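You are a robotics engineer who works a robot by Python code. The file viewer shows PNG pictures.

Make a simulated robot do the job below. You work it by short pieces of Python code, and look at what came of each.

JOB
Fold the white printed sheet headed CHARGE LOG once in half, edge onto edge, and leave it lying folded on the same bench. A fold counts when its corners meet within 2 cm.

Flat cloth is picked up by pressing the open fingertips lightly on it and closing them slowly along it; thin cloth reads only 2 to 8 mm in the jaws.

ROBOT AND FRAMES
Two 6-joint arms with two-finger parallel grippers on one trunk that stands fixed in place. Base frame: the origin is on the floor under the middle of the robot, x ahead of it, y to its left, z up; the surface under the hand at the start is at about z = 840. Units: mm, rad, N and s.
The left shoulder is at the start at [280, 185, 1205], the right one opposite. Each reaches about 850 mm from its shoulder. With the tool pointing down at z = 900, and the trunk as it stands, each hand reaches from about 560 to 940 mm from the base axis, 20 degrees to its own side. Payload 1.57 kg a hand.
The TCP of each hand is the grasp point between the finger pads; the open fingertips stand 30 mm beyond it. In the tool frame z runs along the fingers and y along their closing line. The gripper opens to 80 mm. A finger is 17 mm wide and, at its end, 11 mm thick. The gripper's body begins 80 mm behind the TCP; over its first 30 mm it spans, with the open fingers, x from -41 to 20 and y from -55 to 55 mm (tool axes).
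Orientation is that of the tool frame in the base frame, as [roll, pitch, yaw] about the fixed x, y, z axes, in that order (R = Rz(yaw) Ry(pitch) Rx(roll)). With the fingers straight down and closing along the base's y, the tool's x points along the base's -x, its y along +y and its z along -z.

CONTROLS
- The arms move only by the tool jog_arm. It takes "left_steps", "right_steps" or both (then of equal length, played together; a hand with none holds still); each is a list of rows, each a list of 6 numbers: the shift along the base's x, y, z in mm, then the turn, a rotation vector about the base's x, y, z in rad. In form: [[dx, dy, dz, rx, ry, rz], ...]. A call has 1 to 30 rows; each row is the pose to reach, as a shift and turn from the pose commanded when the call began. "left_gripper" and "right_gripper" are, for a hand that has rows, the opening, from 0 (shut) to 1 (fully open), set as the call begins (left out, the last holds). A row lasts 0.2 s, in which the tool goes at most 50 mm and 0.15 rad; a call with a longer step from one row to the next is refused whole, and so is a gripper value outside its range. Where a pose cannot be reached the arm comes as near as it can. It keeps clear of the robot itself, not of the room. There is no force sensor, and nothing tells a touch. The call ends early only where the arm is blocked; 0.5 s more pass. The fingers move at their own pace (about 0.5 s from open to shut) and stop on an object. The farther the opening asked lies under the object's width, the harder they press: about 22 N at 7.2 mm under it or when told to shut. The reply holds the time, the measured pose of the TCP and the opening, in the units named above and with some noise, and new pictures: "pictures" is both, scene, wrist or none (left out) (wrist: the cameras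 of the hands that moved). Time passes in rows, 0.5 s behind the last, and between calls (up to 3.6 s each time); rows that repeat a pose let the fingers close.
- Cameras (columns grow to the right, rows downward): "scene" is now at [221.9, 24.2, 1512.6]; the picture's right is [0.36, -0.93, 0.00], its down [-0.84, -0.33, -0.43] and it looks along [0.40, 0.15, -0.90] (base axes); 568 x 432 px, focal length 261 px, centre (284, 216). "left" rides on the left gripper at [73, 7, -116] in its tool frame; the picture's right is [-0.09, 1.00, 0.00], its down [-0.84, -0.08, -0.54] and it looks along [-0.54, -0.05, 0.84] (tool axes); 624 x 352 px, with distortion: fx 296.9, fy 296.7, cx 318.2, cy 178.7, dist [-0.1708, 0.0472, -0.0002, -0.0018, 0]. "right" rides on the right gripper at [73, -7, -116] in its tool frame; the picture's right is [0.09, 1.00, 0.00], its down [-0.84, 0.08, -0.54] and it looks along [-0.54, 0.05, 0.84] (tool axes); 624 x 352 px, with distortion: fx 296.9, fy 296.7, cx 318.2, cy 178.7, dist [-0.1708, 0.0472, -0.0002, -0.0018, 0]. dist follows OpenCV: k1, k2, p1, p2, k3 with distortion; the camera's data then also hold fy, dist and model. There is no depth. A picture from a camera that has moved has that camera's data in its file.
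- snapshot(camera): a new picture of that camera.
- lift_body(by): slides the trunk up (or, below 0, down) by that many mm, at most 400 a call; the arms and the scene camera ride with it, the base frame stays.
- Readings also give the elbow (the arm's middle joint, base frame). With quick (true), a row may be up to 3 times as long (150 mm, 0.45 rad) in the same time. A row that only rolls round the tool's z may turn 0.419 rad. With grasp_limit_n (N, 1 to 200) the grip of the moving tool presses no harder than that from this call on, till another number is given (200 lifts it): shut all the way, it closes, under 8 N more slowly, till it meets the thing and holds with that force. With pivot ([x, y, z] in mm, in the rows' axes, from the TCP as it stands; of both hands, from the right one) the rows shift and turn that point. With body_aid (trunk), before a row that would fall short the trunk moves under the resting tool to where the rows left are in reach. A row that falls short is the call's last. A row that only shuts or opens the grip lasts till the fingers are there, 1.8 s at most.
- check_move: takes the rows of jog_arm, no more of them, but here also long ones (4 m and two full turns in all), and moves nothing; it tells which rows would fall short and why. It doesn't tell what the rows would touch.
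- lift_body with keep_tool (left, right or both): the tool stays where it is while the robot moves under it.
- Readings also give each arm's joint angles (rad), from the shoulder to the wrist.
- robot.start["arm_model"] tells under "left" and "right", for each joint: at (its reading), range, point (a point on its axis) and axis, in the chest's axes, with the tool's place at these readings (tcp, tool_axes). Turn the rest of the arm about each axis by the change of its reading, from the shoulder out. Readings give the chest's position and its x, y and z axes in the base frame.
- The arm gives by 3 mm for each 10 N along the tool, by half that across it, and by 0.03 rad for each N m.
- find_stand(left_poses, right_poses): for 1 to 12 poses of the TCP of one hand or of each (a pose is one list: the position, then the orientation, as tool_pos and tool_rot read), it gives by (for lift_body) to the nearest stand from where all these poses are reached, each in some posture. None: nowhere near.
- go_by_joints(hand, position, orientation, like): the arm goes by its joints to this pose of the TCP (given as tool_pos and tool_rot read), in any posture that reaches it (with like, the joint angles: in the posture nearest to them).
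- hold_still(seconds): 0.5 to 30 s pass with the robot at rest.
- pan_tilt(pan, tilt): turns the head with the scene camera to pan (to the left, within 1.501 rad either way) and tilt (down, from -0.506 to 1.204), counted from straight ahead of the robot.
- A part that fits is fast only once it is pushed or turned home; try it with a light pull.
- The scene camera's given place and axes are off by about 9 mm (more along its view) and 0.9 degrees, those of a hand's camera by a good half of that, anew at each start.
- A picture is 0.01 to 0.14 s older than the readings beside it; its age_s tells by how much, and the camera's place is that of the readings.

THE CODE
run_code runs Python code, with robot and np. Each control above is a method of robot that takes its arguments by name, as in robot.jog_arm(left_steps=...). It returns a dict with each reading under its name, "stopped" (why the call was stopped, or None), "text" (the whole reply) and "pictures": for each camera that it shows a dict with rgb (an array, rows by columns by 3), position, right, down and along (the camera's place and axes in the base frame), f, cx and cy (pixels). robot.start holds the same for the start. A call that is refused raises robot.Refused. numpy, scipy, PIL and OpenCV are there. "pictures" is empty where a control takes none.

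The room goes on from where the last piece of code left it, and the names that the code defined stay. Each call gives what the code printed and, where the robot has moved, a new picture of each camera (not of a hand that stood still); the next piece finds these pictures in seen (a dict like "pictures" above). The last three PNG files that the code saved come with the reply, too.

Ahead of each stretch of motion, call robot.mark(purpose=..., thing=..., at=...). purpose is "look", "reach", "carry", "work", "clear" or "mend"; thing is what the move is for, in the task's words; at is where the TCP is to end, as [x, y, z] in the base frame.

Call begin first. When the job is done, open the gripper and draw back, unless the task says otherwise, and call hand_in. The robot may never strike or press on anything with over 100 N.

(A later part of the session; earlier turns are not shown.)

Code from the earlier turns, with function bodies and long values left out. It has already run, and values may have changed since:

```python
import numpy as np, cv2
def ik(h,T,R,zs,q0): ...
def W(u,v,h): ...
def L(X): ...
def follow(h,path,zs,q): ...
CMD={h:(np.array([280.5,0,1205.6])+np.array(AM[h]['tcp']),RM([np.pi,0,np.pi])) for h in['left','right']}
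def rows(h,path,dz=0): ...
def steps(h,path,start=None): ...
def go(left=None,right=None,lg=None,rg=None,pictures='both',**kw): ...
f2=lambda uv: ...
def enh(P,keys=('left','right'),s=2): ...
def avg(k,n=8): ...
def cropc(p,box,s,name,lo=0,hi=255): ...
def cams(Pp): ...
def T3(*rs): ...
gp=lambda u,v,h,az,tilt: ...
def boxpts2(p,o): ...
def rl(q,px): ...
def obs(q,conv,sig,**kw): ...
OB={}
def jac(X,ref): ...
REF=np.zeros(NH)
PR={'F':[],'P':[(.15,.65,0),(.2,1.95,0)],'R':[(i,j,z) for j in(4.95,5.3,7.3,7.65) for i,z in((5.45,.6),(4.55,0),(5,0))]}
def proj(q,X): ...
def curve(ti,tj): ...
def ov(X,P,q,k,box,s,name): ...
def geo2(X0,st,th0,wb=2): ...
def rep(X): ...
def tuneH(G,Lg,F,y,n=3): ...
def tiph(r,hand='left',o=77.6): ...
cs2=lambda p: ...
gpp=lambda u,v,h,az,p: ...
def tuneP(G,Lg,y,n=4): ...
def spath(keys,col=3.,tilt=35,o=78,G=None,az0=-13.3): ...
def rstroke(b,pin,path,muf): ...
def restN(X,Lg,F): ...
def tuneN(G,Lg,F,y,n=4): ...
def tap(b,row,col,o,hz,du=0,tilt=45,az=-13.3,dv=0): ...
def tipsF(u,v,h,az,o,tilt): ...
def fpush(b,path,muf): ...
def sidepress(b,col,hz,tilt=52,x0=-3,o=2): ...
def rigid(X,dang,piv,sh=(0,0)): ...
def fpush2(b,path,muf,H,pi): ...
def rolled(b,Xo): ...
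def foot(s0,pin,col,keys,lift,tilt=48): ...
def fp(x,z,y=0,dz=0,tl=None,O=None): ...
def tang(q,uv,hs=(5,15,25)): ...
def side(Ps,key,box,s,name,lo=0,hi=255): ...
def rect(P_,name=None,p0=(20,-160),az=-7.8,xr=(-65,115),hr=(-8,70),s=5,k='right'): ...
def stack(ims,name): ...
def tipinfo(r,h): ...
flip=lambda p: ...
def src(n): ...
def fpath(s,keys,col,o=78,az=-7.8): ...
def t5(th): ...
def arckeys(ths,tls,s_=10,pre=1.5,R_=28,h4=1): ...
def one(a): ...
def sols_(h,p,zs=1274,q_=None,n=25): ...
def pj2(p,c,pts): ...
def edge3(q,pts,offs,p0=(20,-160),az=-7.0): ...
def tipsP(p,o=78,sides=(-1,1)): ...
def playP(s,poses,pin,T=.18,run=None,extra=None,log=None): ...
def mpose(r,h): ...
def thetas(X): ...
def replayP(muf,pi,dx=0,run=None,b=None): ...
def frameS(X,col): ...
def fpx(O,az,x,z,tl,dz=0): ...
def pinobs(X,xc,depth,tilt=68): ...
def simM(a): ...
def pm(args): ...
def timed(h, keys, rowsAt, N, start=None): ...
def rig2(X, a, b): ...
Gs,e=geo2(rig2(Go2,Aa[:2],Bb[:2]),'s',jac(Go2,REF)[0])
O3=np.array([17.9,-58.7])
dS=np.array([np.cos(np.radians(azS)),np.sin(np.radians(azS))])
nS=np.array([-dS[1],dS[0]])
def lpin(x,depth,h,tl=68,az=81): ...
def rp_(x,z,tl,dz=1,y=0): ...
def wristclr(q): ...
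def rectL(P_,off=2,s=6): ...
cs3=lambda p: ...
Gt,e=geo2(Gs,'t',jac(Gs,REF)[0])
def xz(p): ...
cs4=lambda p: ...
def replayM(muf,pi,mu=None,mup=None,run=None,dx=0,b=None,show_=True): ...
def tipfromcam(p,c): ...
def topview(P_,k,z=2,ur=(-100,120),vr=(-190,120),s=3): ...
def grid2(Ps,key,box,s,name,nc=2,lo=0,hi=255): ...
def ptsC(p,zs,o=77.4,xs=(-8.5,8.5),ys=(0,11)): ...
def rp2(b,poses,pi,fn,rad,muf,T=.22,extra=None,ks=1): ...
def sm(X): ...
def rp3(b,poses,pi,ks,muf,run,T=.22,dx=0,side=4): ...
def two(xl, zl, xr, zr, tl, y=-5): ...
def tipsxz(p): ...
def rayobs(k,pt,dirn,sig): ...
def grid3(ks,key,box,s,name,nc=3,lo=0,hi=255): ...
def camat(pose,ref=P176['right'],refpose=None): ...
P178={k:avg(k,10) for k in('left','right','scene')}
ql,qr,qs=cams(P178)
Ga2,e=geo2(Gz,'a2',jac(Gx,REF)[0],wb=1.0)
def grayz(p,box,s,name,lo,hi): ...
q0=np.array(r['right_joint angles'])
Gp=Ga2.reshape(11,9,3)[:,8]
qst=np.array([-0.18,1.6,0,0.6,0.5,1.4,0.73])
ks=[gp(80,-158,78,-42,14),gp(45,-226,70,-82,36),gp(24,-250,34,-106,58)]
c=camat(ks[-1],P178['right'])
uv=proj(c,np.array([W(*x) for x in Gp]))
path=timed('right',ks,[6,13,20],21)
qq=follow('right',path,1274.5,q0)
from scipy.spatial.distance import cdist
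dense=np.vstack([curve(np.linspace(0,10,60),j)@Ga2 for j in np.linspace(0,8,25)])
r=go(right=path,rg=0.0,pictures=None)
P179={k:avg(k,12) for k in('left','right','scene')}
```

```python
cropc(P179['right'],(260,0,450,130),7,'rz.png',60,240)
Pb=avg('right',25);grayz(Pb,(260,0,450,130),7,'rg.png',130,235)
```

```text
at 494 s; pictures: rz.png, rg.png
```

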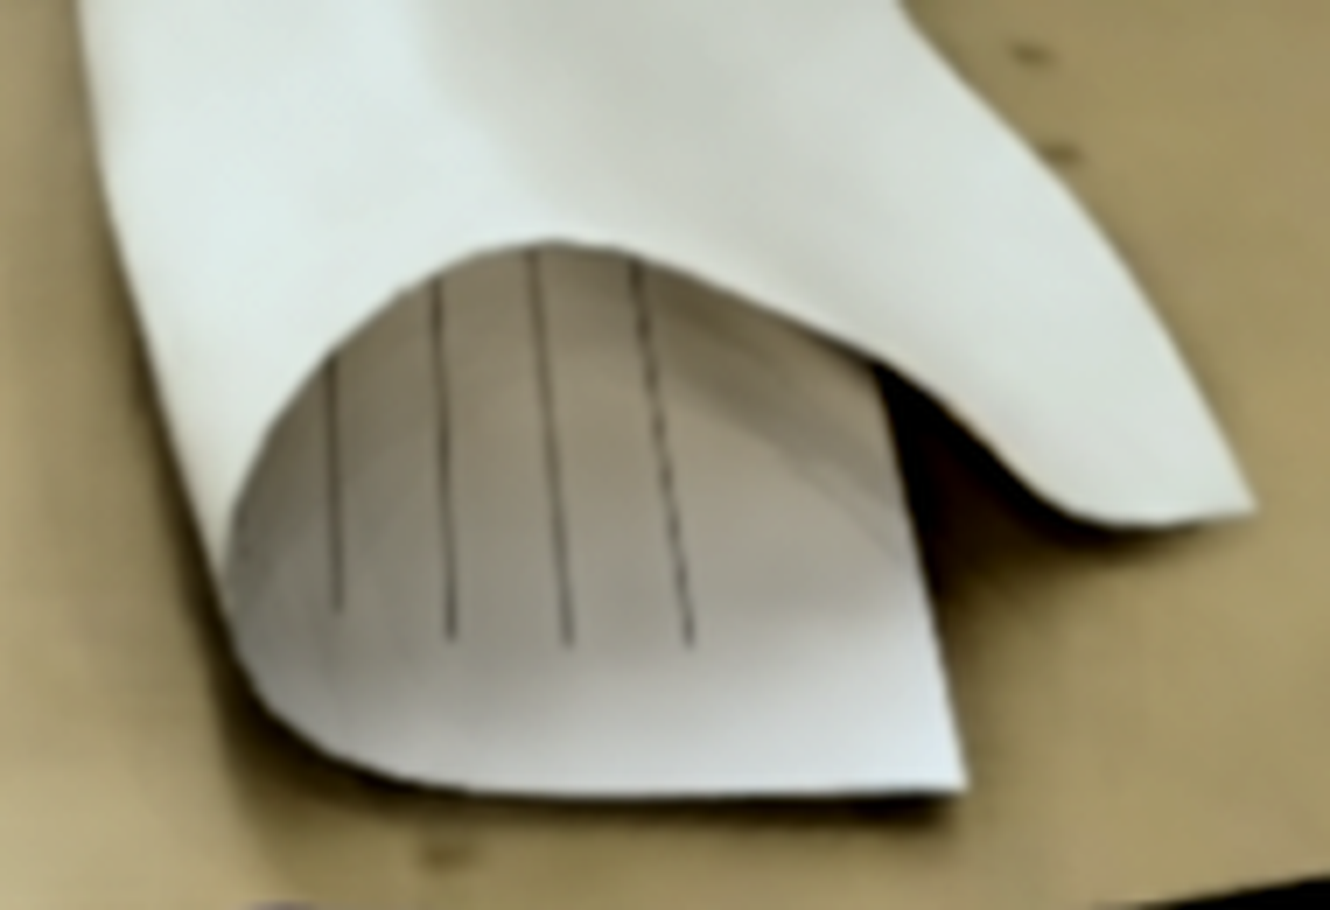

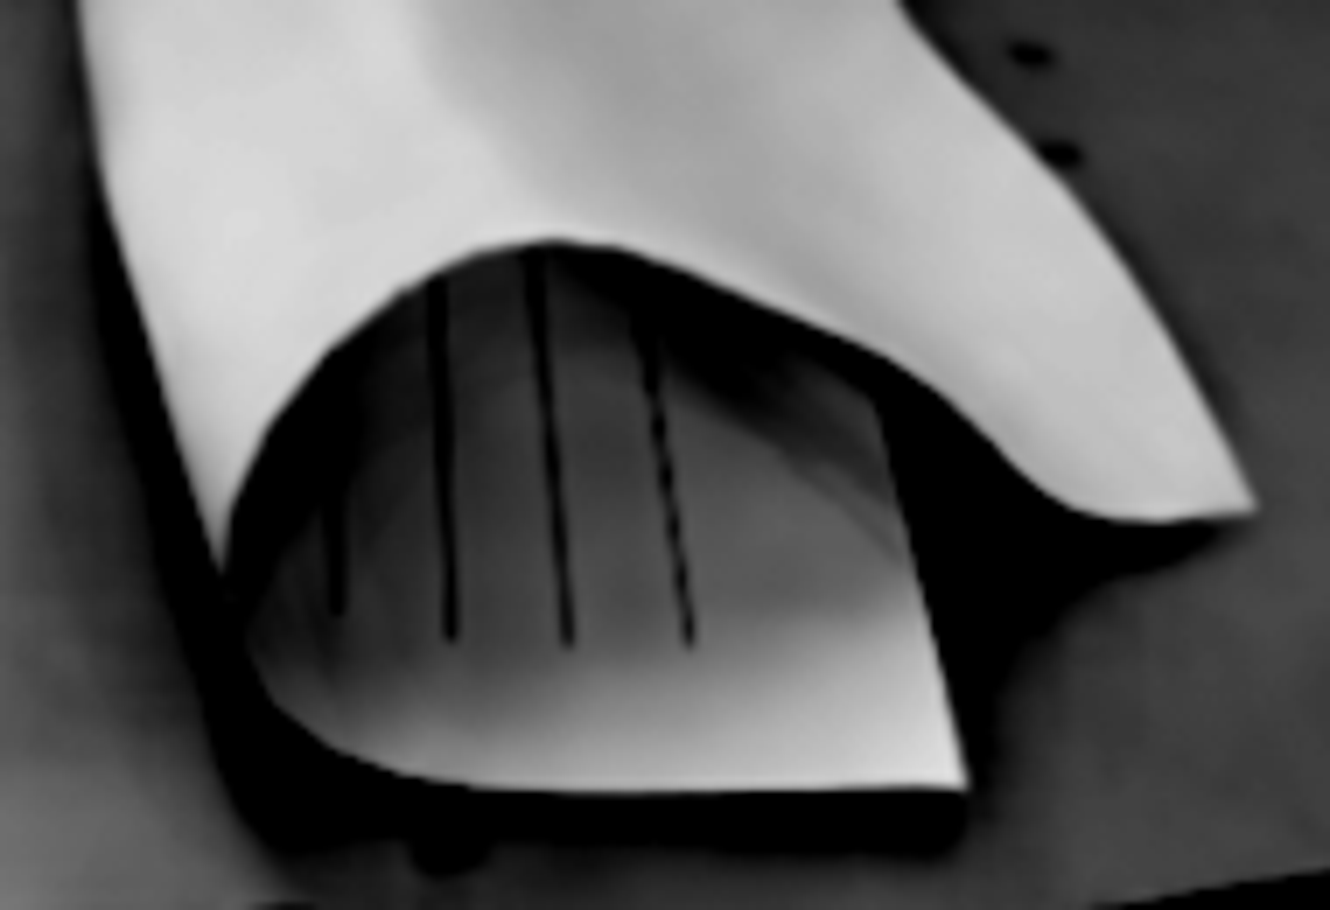

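```python
ql2,qr2,qs2=cams(P179)
f7=lambda uv:((uv[0]+.5)/7-.5+260,(uv[1]+.5)/7-.5)
print('B',T3((qr,f2((344,260))),(qs,cs4((876,192))),(qr2,f7((968,792)))))
print('C',T3((ql,f2((334,120))),(qr,f2((480,375))),(qr2,f7((1260,513)))))
print(sorted(set(o[0] for k in OB for o in OB[k])))
OB['a3']=OB['a2']+obs(qr2,f7,.6,B=(968,792),C=(1260,513),br=[(900,792),(750,795),(600,797),(480,790),(400,776),(330,750),(270,710),(238,655)],
 tr=[(228,560),(240,490),(275,420),(330,355),(400,296),(470,256),(550,240),(630,253),(720,288),(800,322),(880,356),(950,405),(1010,465),(1070,510),(1140,525),(1200,520)],
 tf=[(1210,415),(1150,305),(1075,195),(990,110),(900,5)],bf=[(945,690),(915,550),(880,385)],fo=[(190,470),(140,320),(100,160),(78,10)])
Ga3,e=geo2(Ga2,'a3',jac(Gt,REF)[0],wb=.8);print(e);rep(Ga3);print(thetas(Ga3))
ov(Ga3,P178,ql,'left',(60,0,420,300),3,'o1.png');ov(Ga3,P178,qr,'right',(120,0,540,220),3,'o2.png');ov(Ga3,P179,qr2,'right',(260,0,450,130),6,'o3.png')
print('Gs');rep(Gs);print('Gt');rep(Gt)
```

```text
B (array([ 103.2, -213. ,    6.6]), [1.6, 0.6, 1.1])
C (array([ 165. , -170.3,   -0.9]), [0.5, 0.9, 0.9])
['A', 'B', 'C', 'D', 'F', 'G', 'bf', 'bl', 'br', 'fo', 'si', 'tf', 'tl', 'tr']
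Traceback (most recent call last):
  File "code558", line 10, in <module>
    Ga3,e=geo2(Ga2,'a3',jac(Gt,REF)[0],wb=.8);print(e);rep(Ga3);print(thetas(Ga3))
          ~~~~^^^^^^^^^^^^^^^^^^^^^^^^^^^^^^^
  File "code331", line 8, in geo2
    full=OB[st];OB[st]=[o for o in full if o[0] in PT];X,_=geo(X0,st,jac(X0,REF)[0],wb=wb,it=30);OB[st]=full
                                                           ~~~^^^^^^^^^^^^^^^^^^^^^^^^^^^^^^^^^^
  File "code264", line 24, in geo
    r,J,rd=res(X)
           ~~~^^^
  File "code264", line 22, in res
    th,Jh,e,Je,_,_=jac(X,REF);rd,Jd=dres(X,OB[st]);rc,Jc=contacts(X);rp,Jp=press(X,PR[st]);w=wb*np.sqrt(S.kw/S.kw.mean())
                                                                                   ~~^^^^
KeyError: 'a3'
at 494 s; pictures: none, as the robot has not moved
```

```python
PR['a3']=PR['x']
Ga3,e=geo2(Ga2,'a3',jac(Gt,REF)[0],wb=.8);print(e);rep(Ga3);print(thetas(Ga3))
ov(Ga3,P178,ql,'left',(60,0,420,300),3,'o1.png');ov(Ga3,P178,qr,'right',(120,0,540,220),3,'o2.png');ov(Ga3,P179,qr2,'right',(260,0,450,130),6,'o3.png')
print('Gs');rep(Gs);print('Gt');rep(Gt)
```

```text
1.2569601400640593
D-A [-0. 37.  2.] 37  C-B [62. 43. -7.] 75 hmax 67
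r2    2    2    2    9   14   19   25   38 |d  -3  -2  12   8   9  10  12  13 |c   6  -5  -4  -5  -6  -6  -7
r3    6   21   26   30   33   35   38   40 |d  19  18  14  13  13  17  16  15 |c -10 -10  -9  -8  -8 -10 -10
r4   85   89   75   76   79   89   68   51 |d  25  -6  14  17  34 -15  -9  -7 |c -17   6  -9 -11 -23  12   8
r5    5    7   28   18    1   10   15   29 |d  -3  45   3   9  -2  -2  13  16 |c -19 -18   1   7 -32   7  -7
r6   38    8   -1    1    3    1   21   26 |d   0 -10  12   2  -5  42  23  22 |c  14  -8  -1   4 -30 -15 -12
r7   55   89   87   90   96   70   48   23 |d  40   9   7   4   2  -9 -14 -36 |c -26  -5  -5  -3   6   9  15
r8   -5  -50  -60  -49  -42  -38  -33   -5 |d -59  -7  20  12  -2  -8   6  11 |c  24   5 -16  -9   1   4 -16
r9    6    6   -9  -13   -3    0   -3  -26 |d  -7  -1   5  13  -4   2 -22  16 |c  24  20 -10 -20  -1   7   8
[[139, 0, 6], [111, 5, 2], [84, 9, 2], [56, 14, 2], [29, 18, 4], [35, 22, 30], [52, 27, 53], [78, 31, 61], [100, 33, 44], [113, 36, 20], [138, 37, 8]]
[[130, -53, 6], [103, -48, 4], [75, -44, 2], [48, -39, 0], [24, -35, 14], [36, -30, 39], [61, -26, 51], [86, -22, 62], [95, -19, 36], [122, -16, 28], [148, -14, 18]]
[[121, -106, 5], [94, -102, 2], [66, -97, 0], [39, -92, 5], [22, -87, 26], [42, -83, 44], [69, -79, 52], [95, -75, 59], [101, -73, 32], [123, -68, 15], [146, -64, 0]]
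[[112, -159, 6], [85, -155, 2], [57, -150, 1], [32, -145, 12], [23, -140, 38], [47, -134, 51], [73, -130, 60], [101, -129, 55], [109, -126, 29], [132, -122, 15], [156, -117, 0]]
[[103, -213, 7], [76, -208, 8], [48, -203, 4], [28, -198, 22], [29, -192, 50], [50, -186, 67], [78, -183, 67], [99, -182, 49], [120, -178, 31], [140, -175, 12], [165, -170, -1]]
[102 115 137 150 138]
Gs
D-A [-24.  10.  -4.] 26  C-B [-3. 12. 14.] 19 hmax 50
r2    0    3   -1    2    2    2    7   16 |d  -4  -2  11  -3  -3   2   2  -3 |c  -4 -10   1   0  -3   2   2
r3    8    3   -5   -2    2    4    7   10 |d  -9  -2   1   2   5   7   2   2 |c   1  -1  -2  -4  -5  -2  -1
r4   31   32   32   32   31   29   32   37 |d   0   1   2   4   5   6   9  10 |c   0  -1  -2  -3  -3  -5  -6
r5   91   96   99  102  105  113   92   77 |d   8   8   8   9  18 -22 -11  -9 |c  -5  -5  -5  -6 -14  16   9
r6   38   29   24   17    2    8   35   53 |d  -5   1  -1  -3 -13  28  17  16 |c   4   0   2   9 -20 -12 -11
r7   52   74   75   79   88   69   52   33 |d  33   1   1   1  -2  -7 -11 -25 |c -22  -2  -2   0   4   6   9
r8   -5  -48  -54  -47  -39  -35  -34   -9 |d -62  -7  11   9  -1 -10  13  15 |c  26   4  -9  -8  -1   5 -18
r9    8    6   -5  -13   -3    2   -8  -30 |d  -9  -5  -2  14  -4  -1 -16  -6 |c  28  16  -1 -19  -5  15   5
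[[141, 1, 11], [115, 6, 4], [87, 11, 1], [60, 16, 0], [32, 21, 1], [8, 26, 14], [21, 24, 39], [48, 21, 48], [71, 18, 34], [90, 16, 13], [117, 11, 7]]
[[132, -52, 16], [104, -47, 12], [77, -42, 8], [50, -37, 5], [23, -32, 3], [-2, -28, 16], [16, -30, 38], [42, -32, 48], [58, -33, 26], [86, -36, 25], [114, -39, 24]]
[[123, -104, 8], [96, -100, 6], [68, -95, 5], [41, -90, 5], [13, -85, 4], [-10, -81, 19], [12, -83, 37], [37, -85, 48], [53, -87, 25], [80, -89, 18], [108, -91, 13]]
[[114, -158, 8], [87, -153, 5], [59, -148, 2], [32, -143, 1], [4, -138, 4], [-17, -135, 22], [5, -135, 41], [31, -139, 48], [49, -141, 27], [77, -143, 23], [105, -145, 19]]
[[104, -211, 12], [77, -205, 9], [50, -201, 1], [23, -196, 0], [-4, -192, 5], [-21, -188, 28], [-5, -187, 50], [23, -191, 46], [48, -194, 35], [73, -196, 22], [101, -198, 26]]
Gt
D-A [-19.   9.   5.] 21  C-B [-1.  9. -0.] 9 hmax 51
r2    8    7    1    4    4    6   12   21 |d  -6  -7  12  -1  -1   2   0  -3 |c   6  -8  -1   0  -1   1   3
r3    4   10    1    2    5    6    7   10 |d   1   0   0   3   4   3   1   0 |c   1   0  -2  -3  -2  -1   0
r4   38   39   38   36   34   32   33   36 |d   1   0  -1   0   0   2   5   5 |c   0   1   0   0   0  -2  -3
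r5   90   92   95   99  105  115   98   89 |d   3   4   5   8  16 -19  -8  -5 |c  -3  -3  -4  -5 -12  14   6
r6   24   19   18   14    2    9   32   48 |d  -3   4   2  -1 -10  27  17  18 |c   2  -2   0   7 -19 -12 -11
r7   58   79   78   78   85   64   47   26 |d  35   0   0  -1  -3  -8 -12 -37 |c -24  -1  -1   1   5   7  11
r8   -5  -50  -55  -44  -36  -30  -27    3 |d -67  -7  14   9   0  -7   7  14 |c  28   5 -11  -7  -1   3 -20
r9   -5    3   -6   -9   -1    4    0  -18 |d   5   0   6  11   1   1 -12  -2 |c  19  15  -8 -15  -7   7  -1
[[142, -1, 10], [116, 4, 3], [88, 9, 0], [61, 14, 0], [33, 19, 0], [12, 23, 17], [29, 20, 39], [54, 16, 51], [78, 12, 36], [96, 11, 14], [124, 8, 14]]
[[132, -53, 16], [105, -48, 10], [78, -44, 5], [51, -39, 0], [23, -34, 1], [2, -30, 18], [22, -33, 38], [47, -37, 50], [63, -37, 27], [91, -41, 26], [118, -44, 25]]
[[124, -106, 8], [97, -101, 4], [70, -97, 2], [42, -92, 1], [15, -88, 2], [-7, -84, 20], [15, -87, 36], [41, -90, 47], [57, -91, 25], [84, -93, 17], [111, -95, 10]]
[[115, -159, 10], [88, -155, 4], [61, -150, 0], [33, -145, 0], [6, -141, 3], [-15, -137, 21], [7, -139, 39], [34, -143, 44], [53, -145, 24], [80, -147, 18], [107, -149, 11]]
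[[105, -212, 17], [78, -207, 12], [52, -203, 2], [24, -199, 1], [-3, -194, 4], [-22, -190, 24], [-3, -192, 45], [24, -196, 39], [51, -198, 33], [76, -201, 20], [104, -203, 17]]
at 494 s; pictures: o1.png, o2.png, o3.png
```

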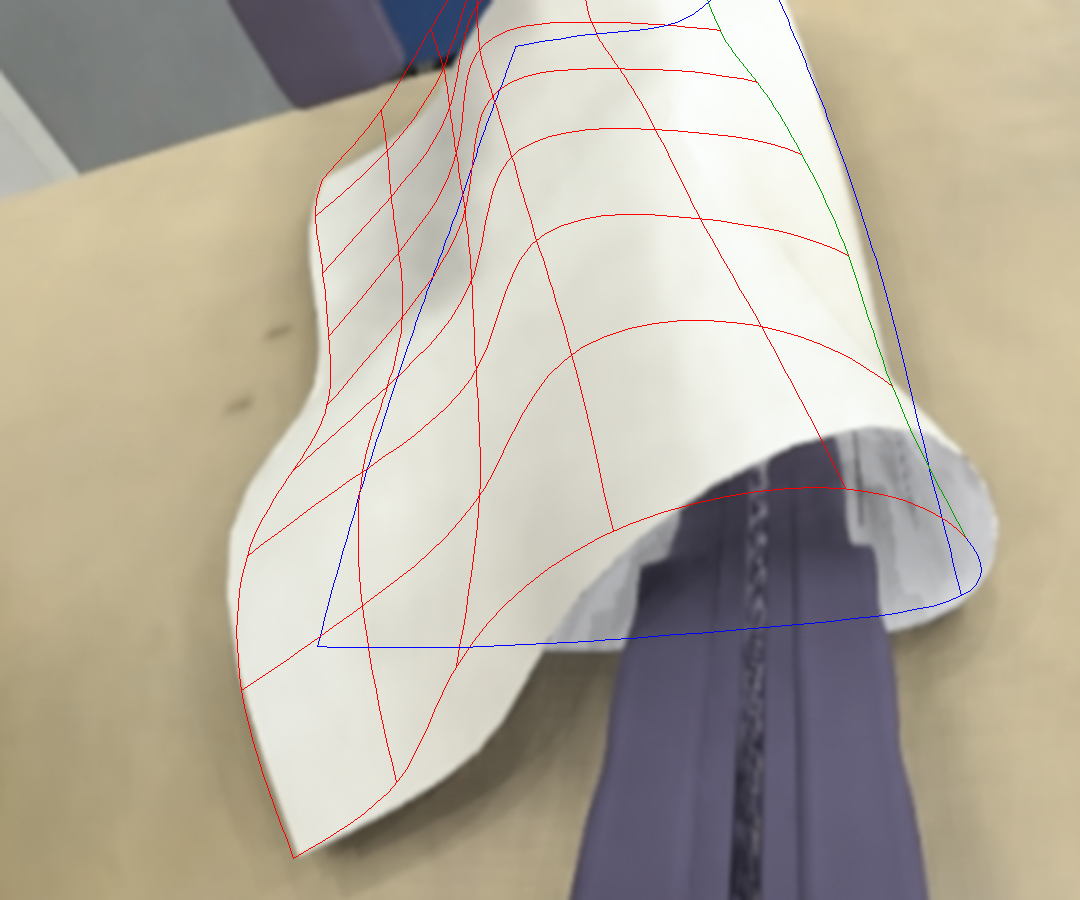

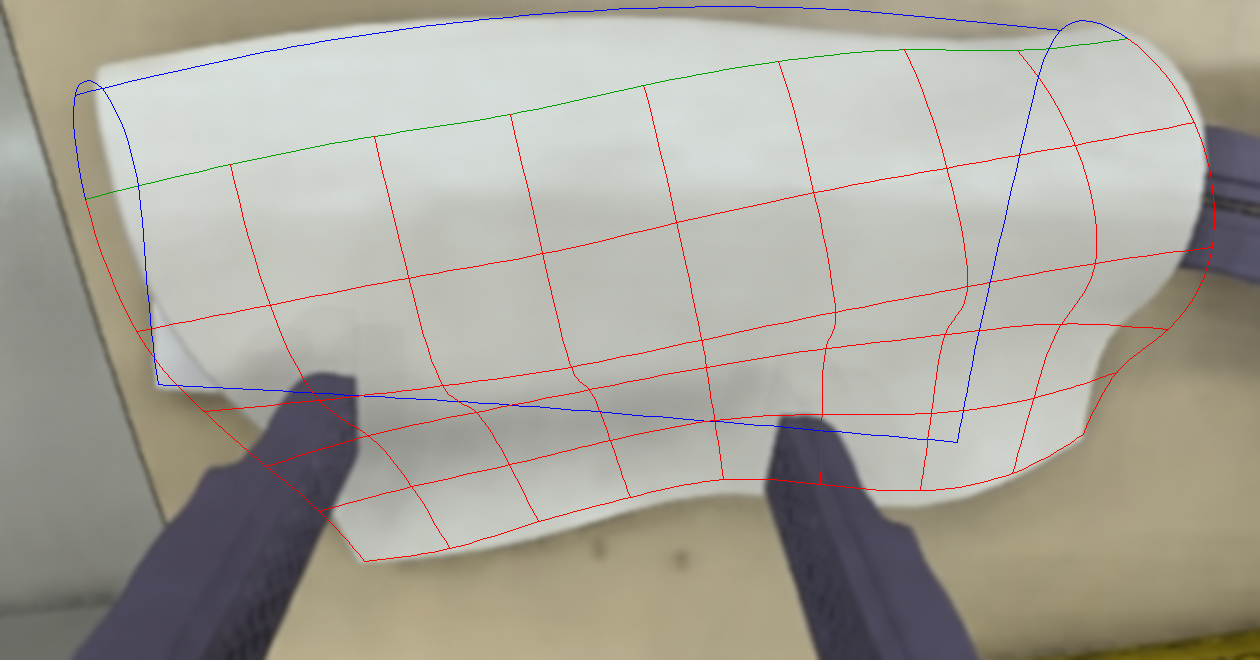

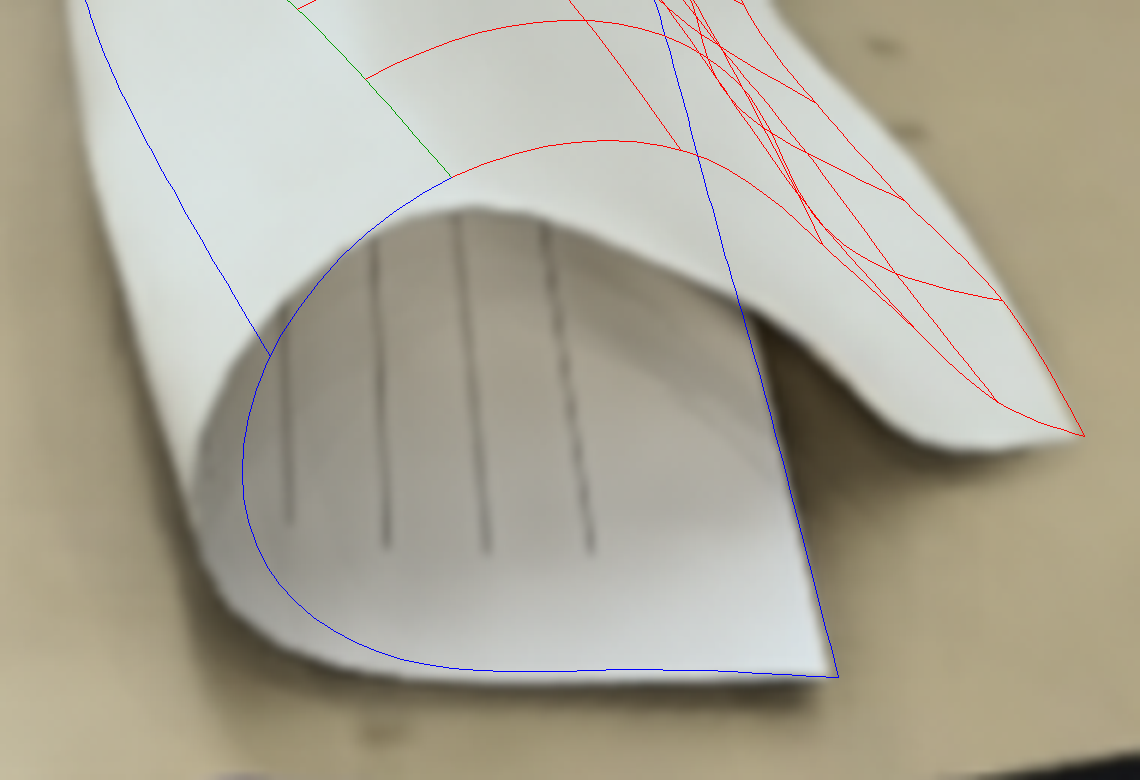

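```python
from scipy.interpolate import splprep,splev
def dens(pts,conv,n=400):
    a=np.array([conv(p) for p in pts]);t,_=splprep(a.T,s=0,k=min(3,len(a)-1));return np.array(splev(np.linspace(0,1,n),t)).T
def edge3(qa,pa,qb,cb,hr=(-5,75)):
    out=[]
    for p in pa:
        o,d=rl(qa,p);hs=np.linspace(*hr,321);X=o+np.outer((hs-o[2])/d[2],d)
        uv=proj(qb,np.array([W(*x) for x in X]));ds=cdist(uv,cb).min(1)
        loc=[i for i in range(1,320) if ds[i]<=ds[i-1] and ds[i]<ds[i+1] and ds[i]<1.0]
        out.append([xz(X[i]).tolist() for i in loc])
    return out
cb=dens([(305,47),(305,70),(315,120),(330,170),(350,210),(385,258),(412,285),(445,325),(465,352),(480,375)],f2)
pa=[f7(p) for p in[(228,560),(240,490),(275,420),(330,355),(400,296),(470,256),(550,240),(630,253),(720,288),(800,322),(880,356),(950,405),(1010,465),(1070,510),(1140,525),(1200,520)]]
for o in edge3(qr2,pa,qr,cb): print(o)
print('left')
cb=dens([(970,18),(1005,28),(1032,60),(1044,105),(1040,145),(1025,180),(1000,205),(978,230),(966,265),(962,292)],f2)
pa=[f2(p) for p in[(785,355),(772,316),(745,293),(700,286),(650,297),(600,321),(560,348),(520,383),(484,430),(465,462),(440,499),(400,530),(360,552)]]
for o in edge3(ql,pa,qr,cb): print(o)
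```

```text
[]
[]
[[34.2, -125.6, 44.5]]
[[38.9, -123.1, 50.0]]
[[44.9, -120.3, 54.5]]
[[51.0, -117.9, 57.3]]
[[58.2, -116.2, 58.0]]
[[65.8, -115.2, 56.2]]
[[75.2, -114.1, 52.0]]
[[84.5, -112.1, 47.0]]
[[94.7, -109.2, 41.0]]
[[105.6, -105.9, 32.2]]
[[116.4, -103.3, 22.0]]
[[127.6, -100.5, 13.0]]
[[140.2, -95.8, 6.8]]
[[151.1, -90.6, 3.2]]
left
[]
[]
[[9.0, 81.9, 47.8]]
[[16.9, 86.0, 55.0]]
[[24.7, 89.7, 57.5]]
[[32.3, 92.9, 56.8]]
[[38.8, 95.5, 54.2]]
[[45.8, 98.5, 50.0]]
[[53.9, 101.6, 41.5]]
[[59.7, 103.4, 33.8]]
[[68.0, 105.9, 23.5]]
[[80.0, 108.7, 14.5]]
[[90.4, 112.0, 10.5]]
at 494 s; pictures: none, as the robot has not moved
```

```python
def rpin(x,y,h,tl=65,az=-102):
    p=O3+dS*x+nS*(y-6);return gp(p[0],p[1],h,az,tl)
def tipc(pose): return xz(L(pose[0]+pose[1][:,2]*30))
ks=[rpin(52,-155,26,62,-104),rpin(56,-130,19,64,-103),rpin(56,-106,16,65,-102)]
print([tipc(k).tolist() for k in ks],tipc(CMD['right']))
path=timed('right',ks,[5,8,12],13)
print(steps('right',path))
q0=np.array(r['right_joint angles']);qq=follow('right',path,1274.5,q0);print(np.round([q for q,e in qq[::3]],2),max(e for q,e in qq))
print(robot.check_move(right_steps=rows('right',path))['text'])
```

```text
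[[52.4, -155.0, 26.0], [56.3, -130.0, 19.0], [56.2, -106.0, 16.0]] [  39.9 -181.4   34. ]
(np.float64(9.512832233632746), 0.01689743649709967)
[[ 0.03  1.75  0.    0.58  0.84  1.52  0.68]
 [ 0.    1.94  0.    0.23  0.88  1.65  0.81]
 [-0.03  1.96  0.    0.23  0.92  1.64  0.81]
 [-0.07  1.97  0.    0.23  0.94  1.63  0.81]
 [-0.08  1.98  0.    0.23  0.95  1.63  0.8 ]] 4.258089563610044
right hand would fall short: row 5, 6, 7, 8, 9, 10, 11, 12, 13 (row 5: the arm is stretched; short by 6.0 mm and 0.017 rad; the last pose is in reach with the trunk moved by -150.0 mm; with body_aid the robot looks for a place from which the rows are in reach)
at 494 s; pictures: scene
```

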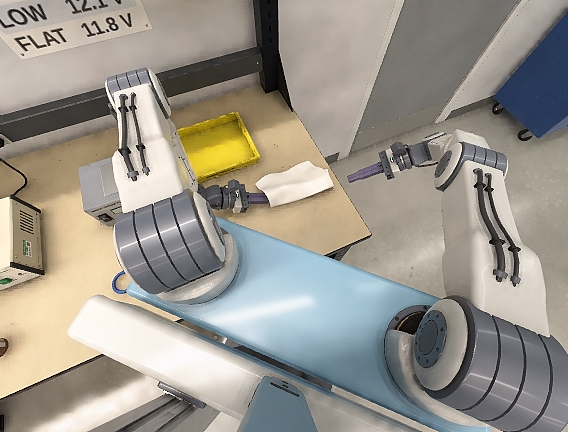

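```python
ks=[rpin(52,-155,26,60,-109),rpin(58,-130,19,62,-110),rpin(59,-108,16,63,-109)]
path=timed('right',ks,[5,8,12],13)
qq=follow('right',path,1274.5,q0);print(np.round([q for q,e in qq[::3]],2),max(e for q,e in qq))
robot.mark(purpose='mend',thing='right end of the fold of the CHARGE LOG sheet',at=[float(x) for x in ks[-1][0]])
r=go(right=path,pictures=None)
if r:
    P180={k:avg(k,10) for k in('left','right','scene')}
    enh(P180);cropc(P180['scene'],(240,150,350,230),10,'scene.png')
```

```text
[[ 0.03  1.72  0.    0.66  0.85  1.47  0.66]
 [ 0.01  1.72  0.    0.69  0.9   1.44  0.65]
 [-0.02  1.74  0.    0.71  0.97  1.41  0.64]
 [-0.05  1.74  0.    0.74  1.01  1.4   0.62]
 [-0.07  1.75  0.    0.75  1.01  1.39  0.62]] 4.2021278203698306e-13
t 497.0 stopped None chest [279.7, -0.2, 1273.7]
left tip [ 60.94 -14.61   8.67] err [ 1.34 -0.41  2.66] rot err mrad [-10.61   4.49  -1.71] open 1.0 q [0.791, 1.602, 0.0, 1.874, 1.513, 1.154, -0.356]
right tip [  56.9  -175.71   16.17] err [-1.52 -0.07  0.18] rot err mrad [-2.09 -4.37 -8.15] open 0.0 q [-0.068, 1.735, 0.0, 0.775, 1.023, 1.381, 0.597]
at 497 s; pictures: scene, right, left.png, right.png, scene.png
```

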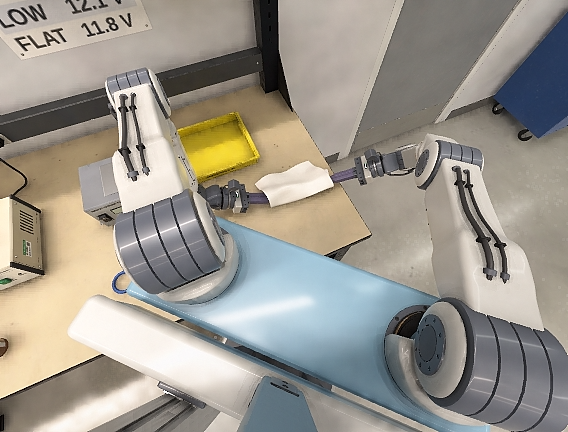

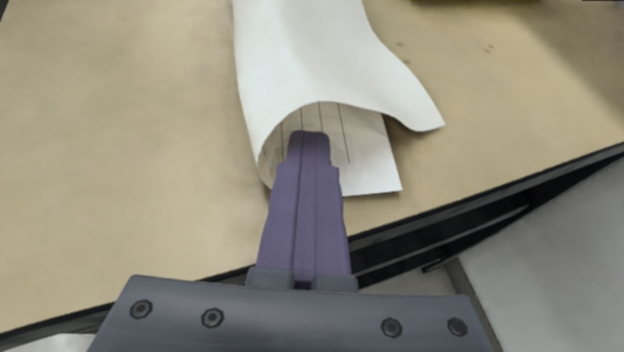

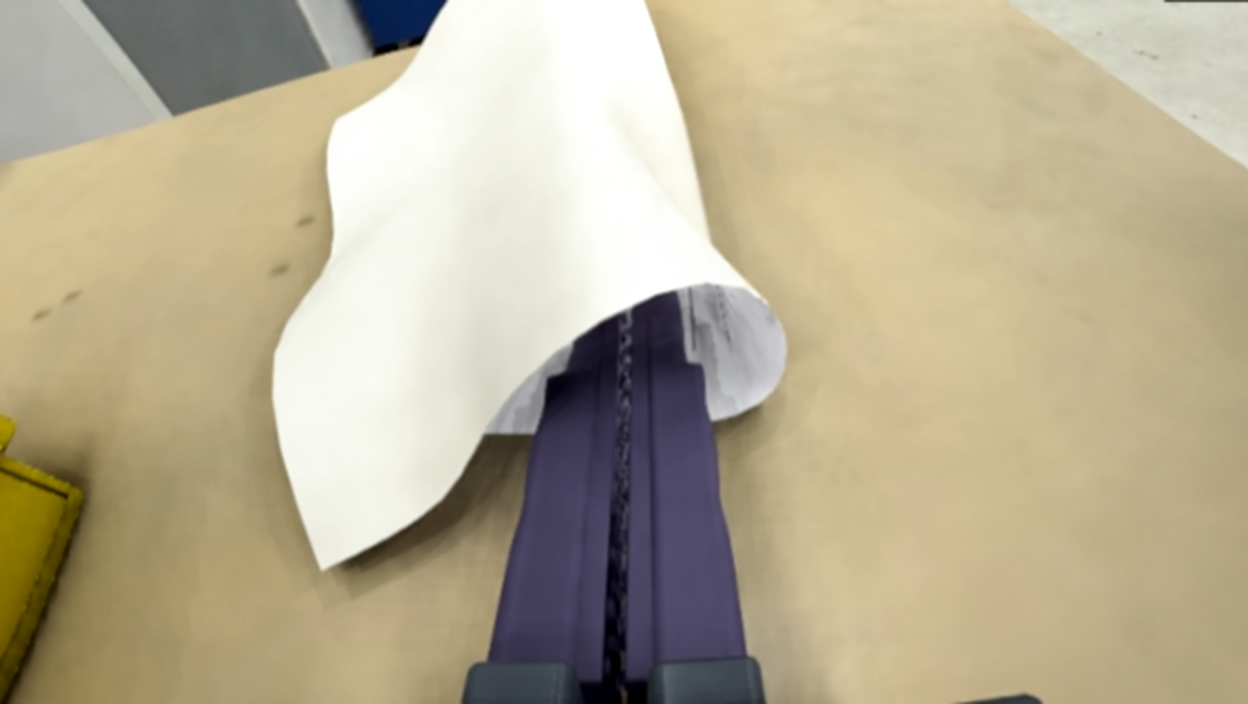

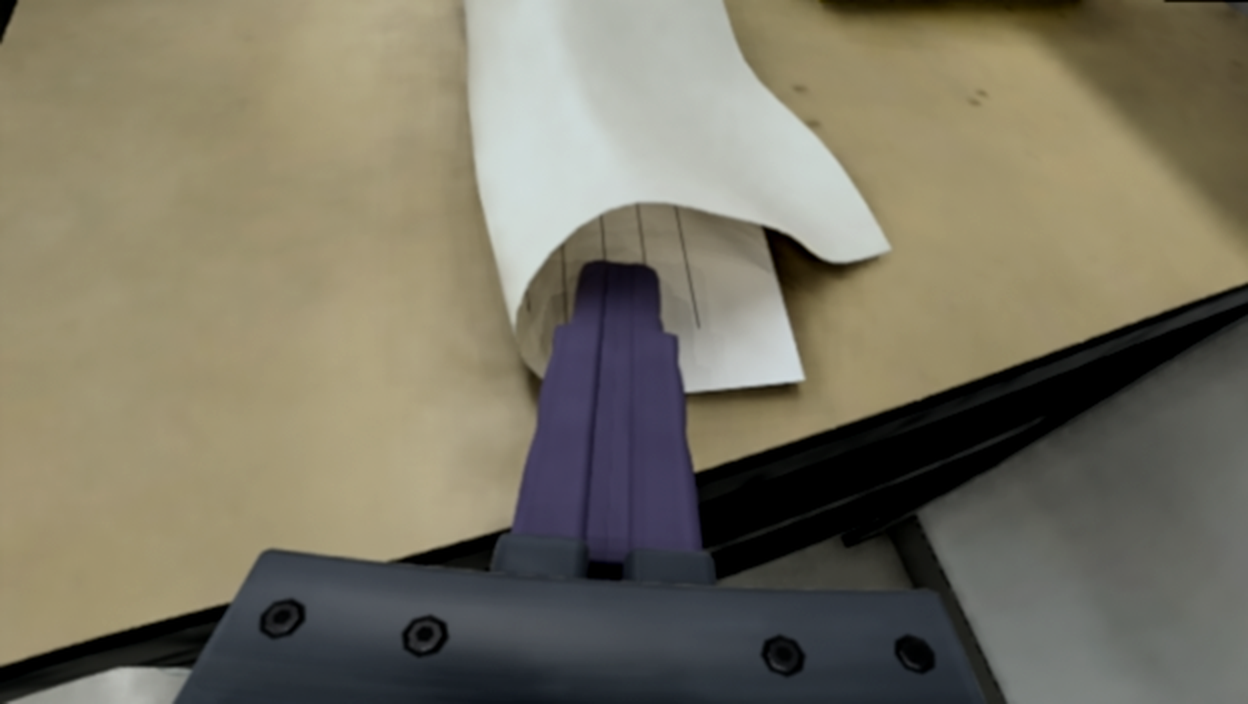

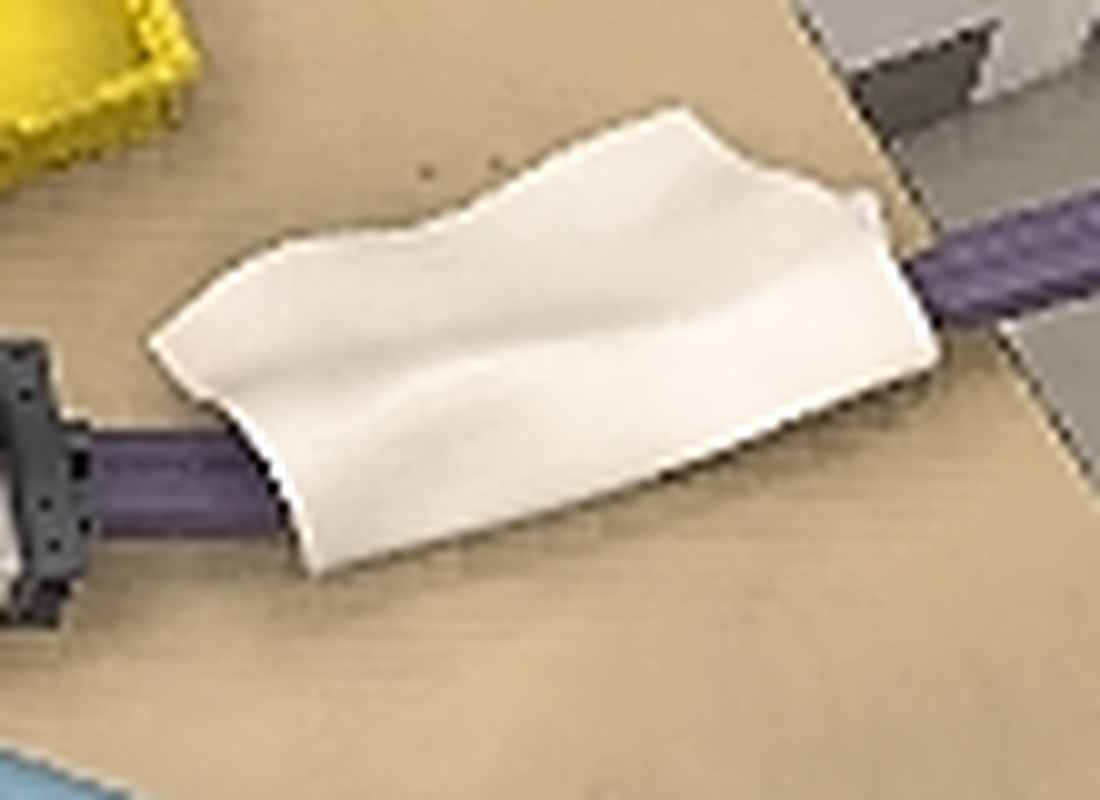

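```python
ks=[rpin(50,-100,15,64,-108),rpin(28,-98,13,66,-104)]
path=timed('right',ks,[3,10],11)
q0=np.array(r['right_joint angles']);qq=follow('right',path,1274.5,q0);print(np.round([q for q,e in qq[::3]],2),max(e for q,e in qq))
robot.mark(purpose='mend',thing='right end of the fold of the CHARGE LOG sheet',at=[float(x) for x in ks[-1][0]])
r=go(right=path,pictures=None)
if r:
    P181={k:avg(k,10) for k in('left','right','scene')}
    enh(P181);cropc(P181['scene'],(240,150,350,230),10,'scene.png')
```

```text
[[-0.07  1.74  0.    0.77  1.02  1.39  0.6 ]
 [-0.07  1.74  0.    0.8   1.02  1.4   0.57]
 [-0.07  1.75  0.    0.8   1.    1.42  0.55]
 [-0.06  1.76  0.    0.77  0.98  1.46  0.54]] 7.087759281436378e-13
t 499.6 stopped None chest [279.7, -0.2, 1273.7]
left tip [ 60.94 -14.61   8.67] err [ 1.34 -0.41  2.66] rot err mrad [-10.61   4.49  -1.71] open 1.0 q [0.791, 1.602, 0.0, 1.874, 1.513, 1.154, -0.356]
right tip [  29.04 -160.47   12.08] err [ 0.   -0.31 -1.  ] rot err mrad [ 1.5  -6.87 -3.24] open 0.0 q [-0.058, 1.763, 0.0, 0.778, 0.981, 1.459, 0.532]
at 500 s; pictures: scene, right, left.png, right.png, scene.png
```

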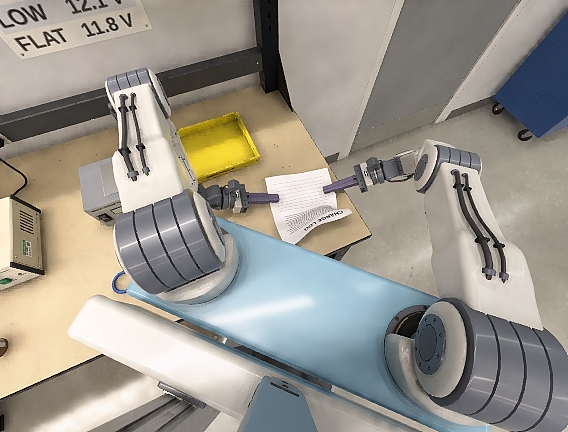

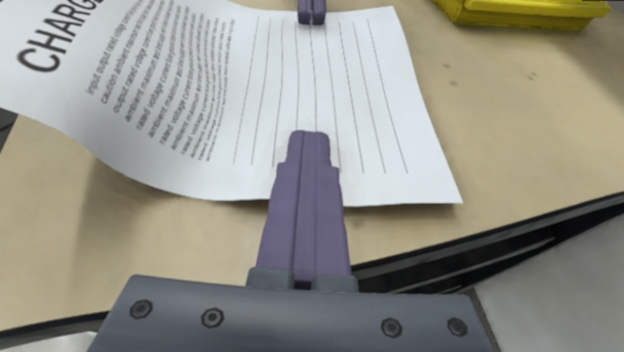

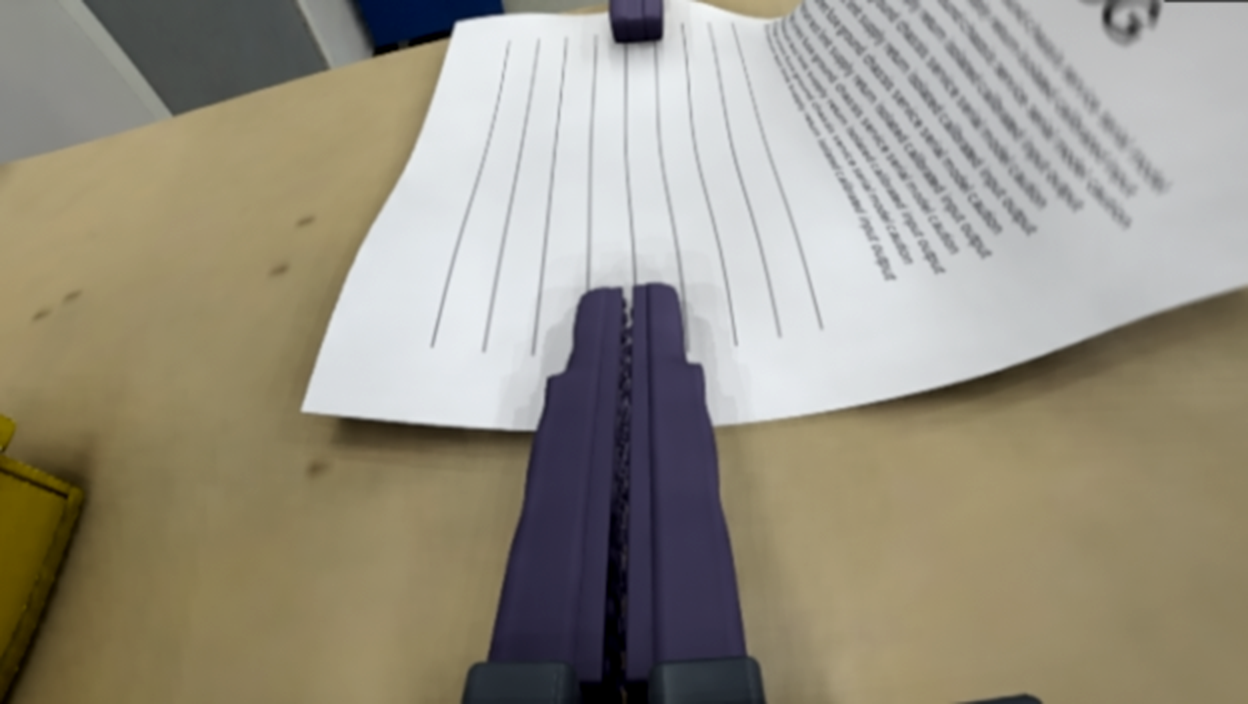

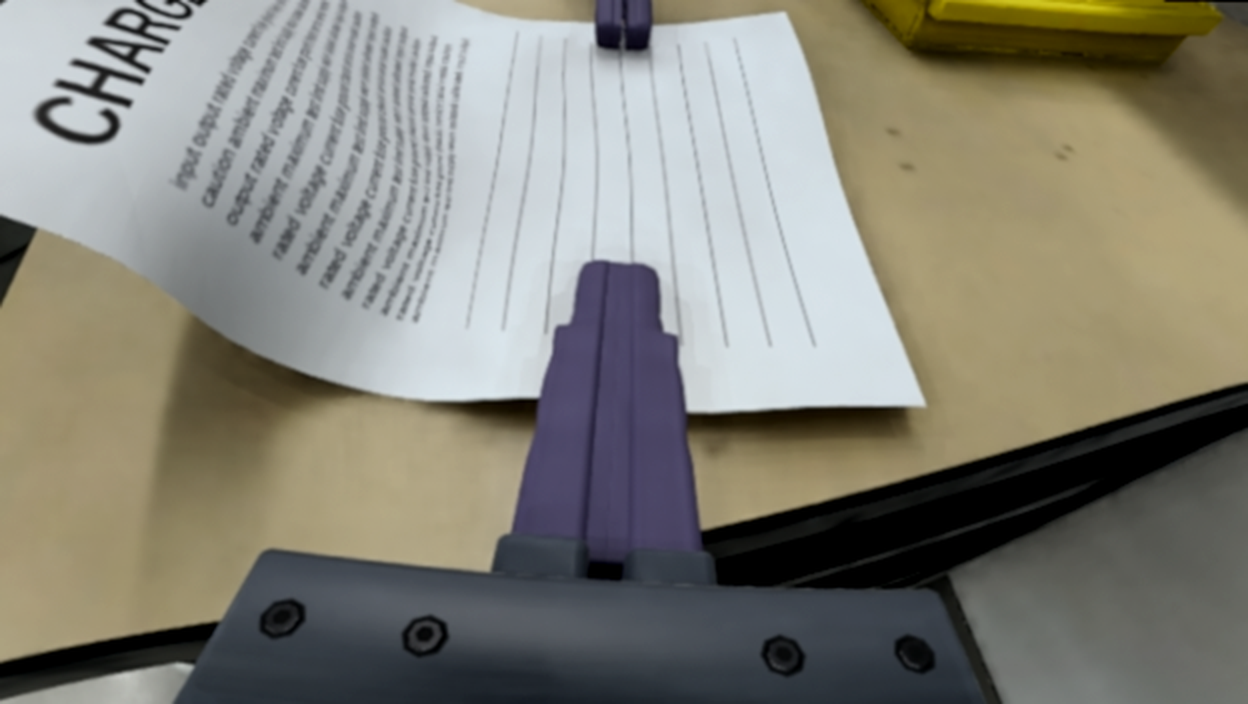

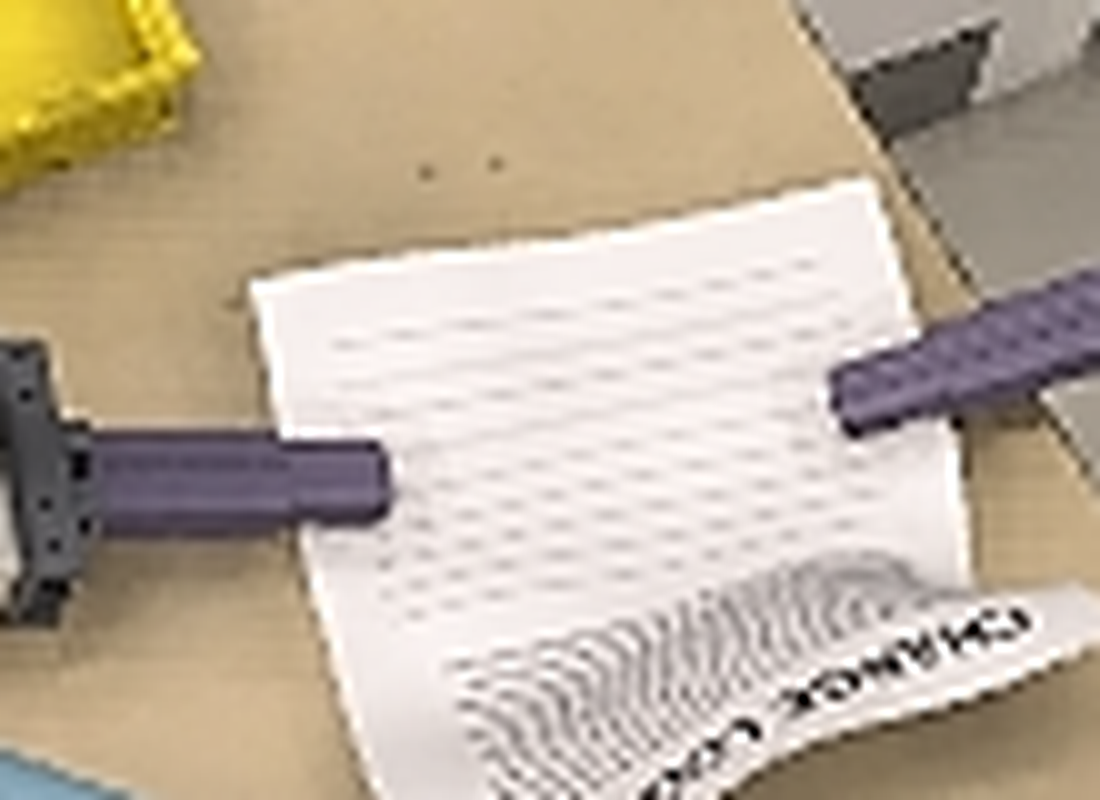

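```python
r=robot.hold_still(seconds=1.0)
P182={k:avg(k,20) for k in('left','right','scene')}
print([np.abs(P182[k]['rgb'].astype(float)-P181[k]['rgb']).max() for k in P182])
enh(P182);cropc(P182['scene'],(245,160,375,260),9,'scene.png')
```

```text
[np.float64(75.0), np.float64(128.0), np.float64(118.0)]
at 501 s; pictures: scene, left.png, right.png, scene.png
```

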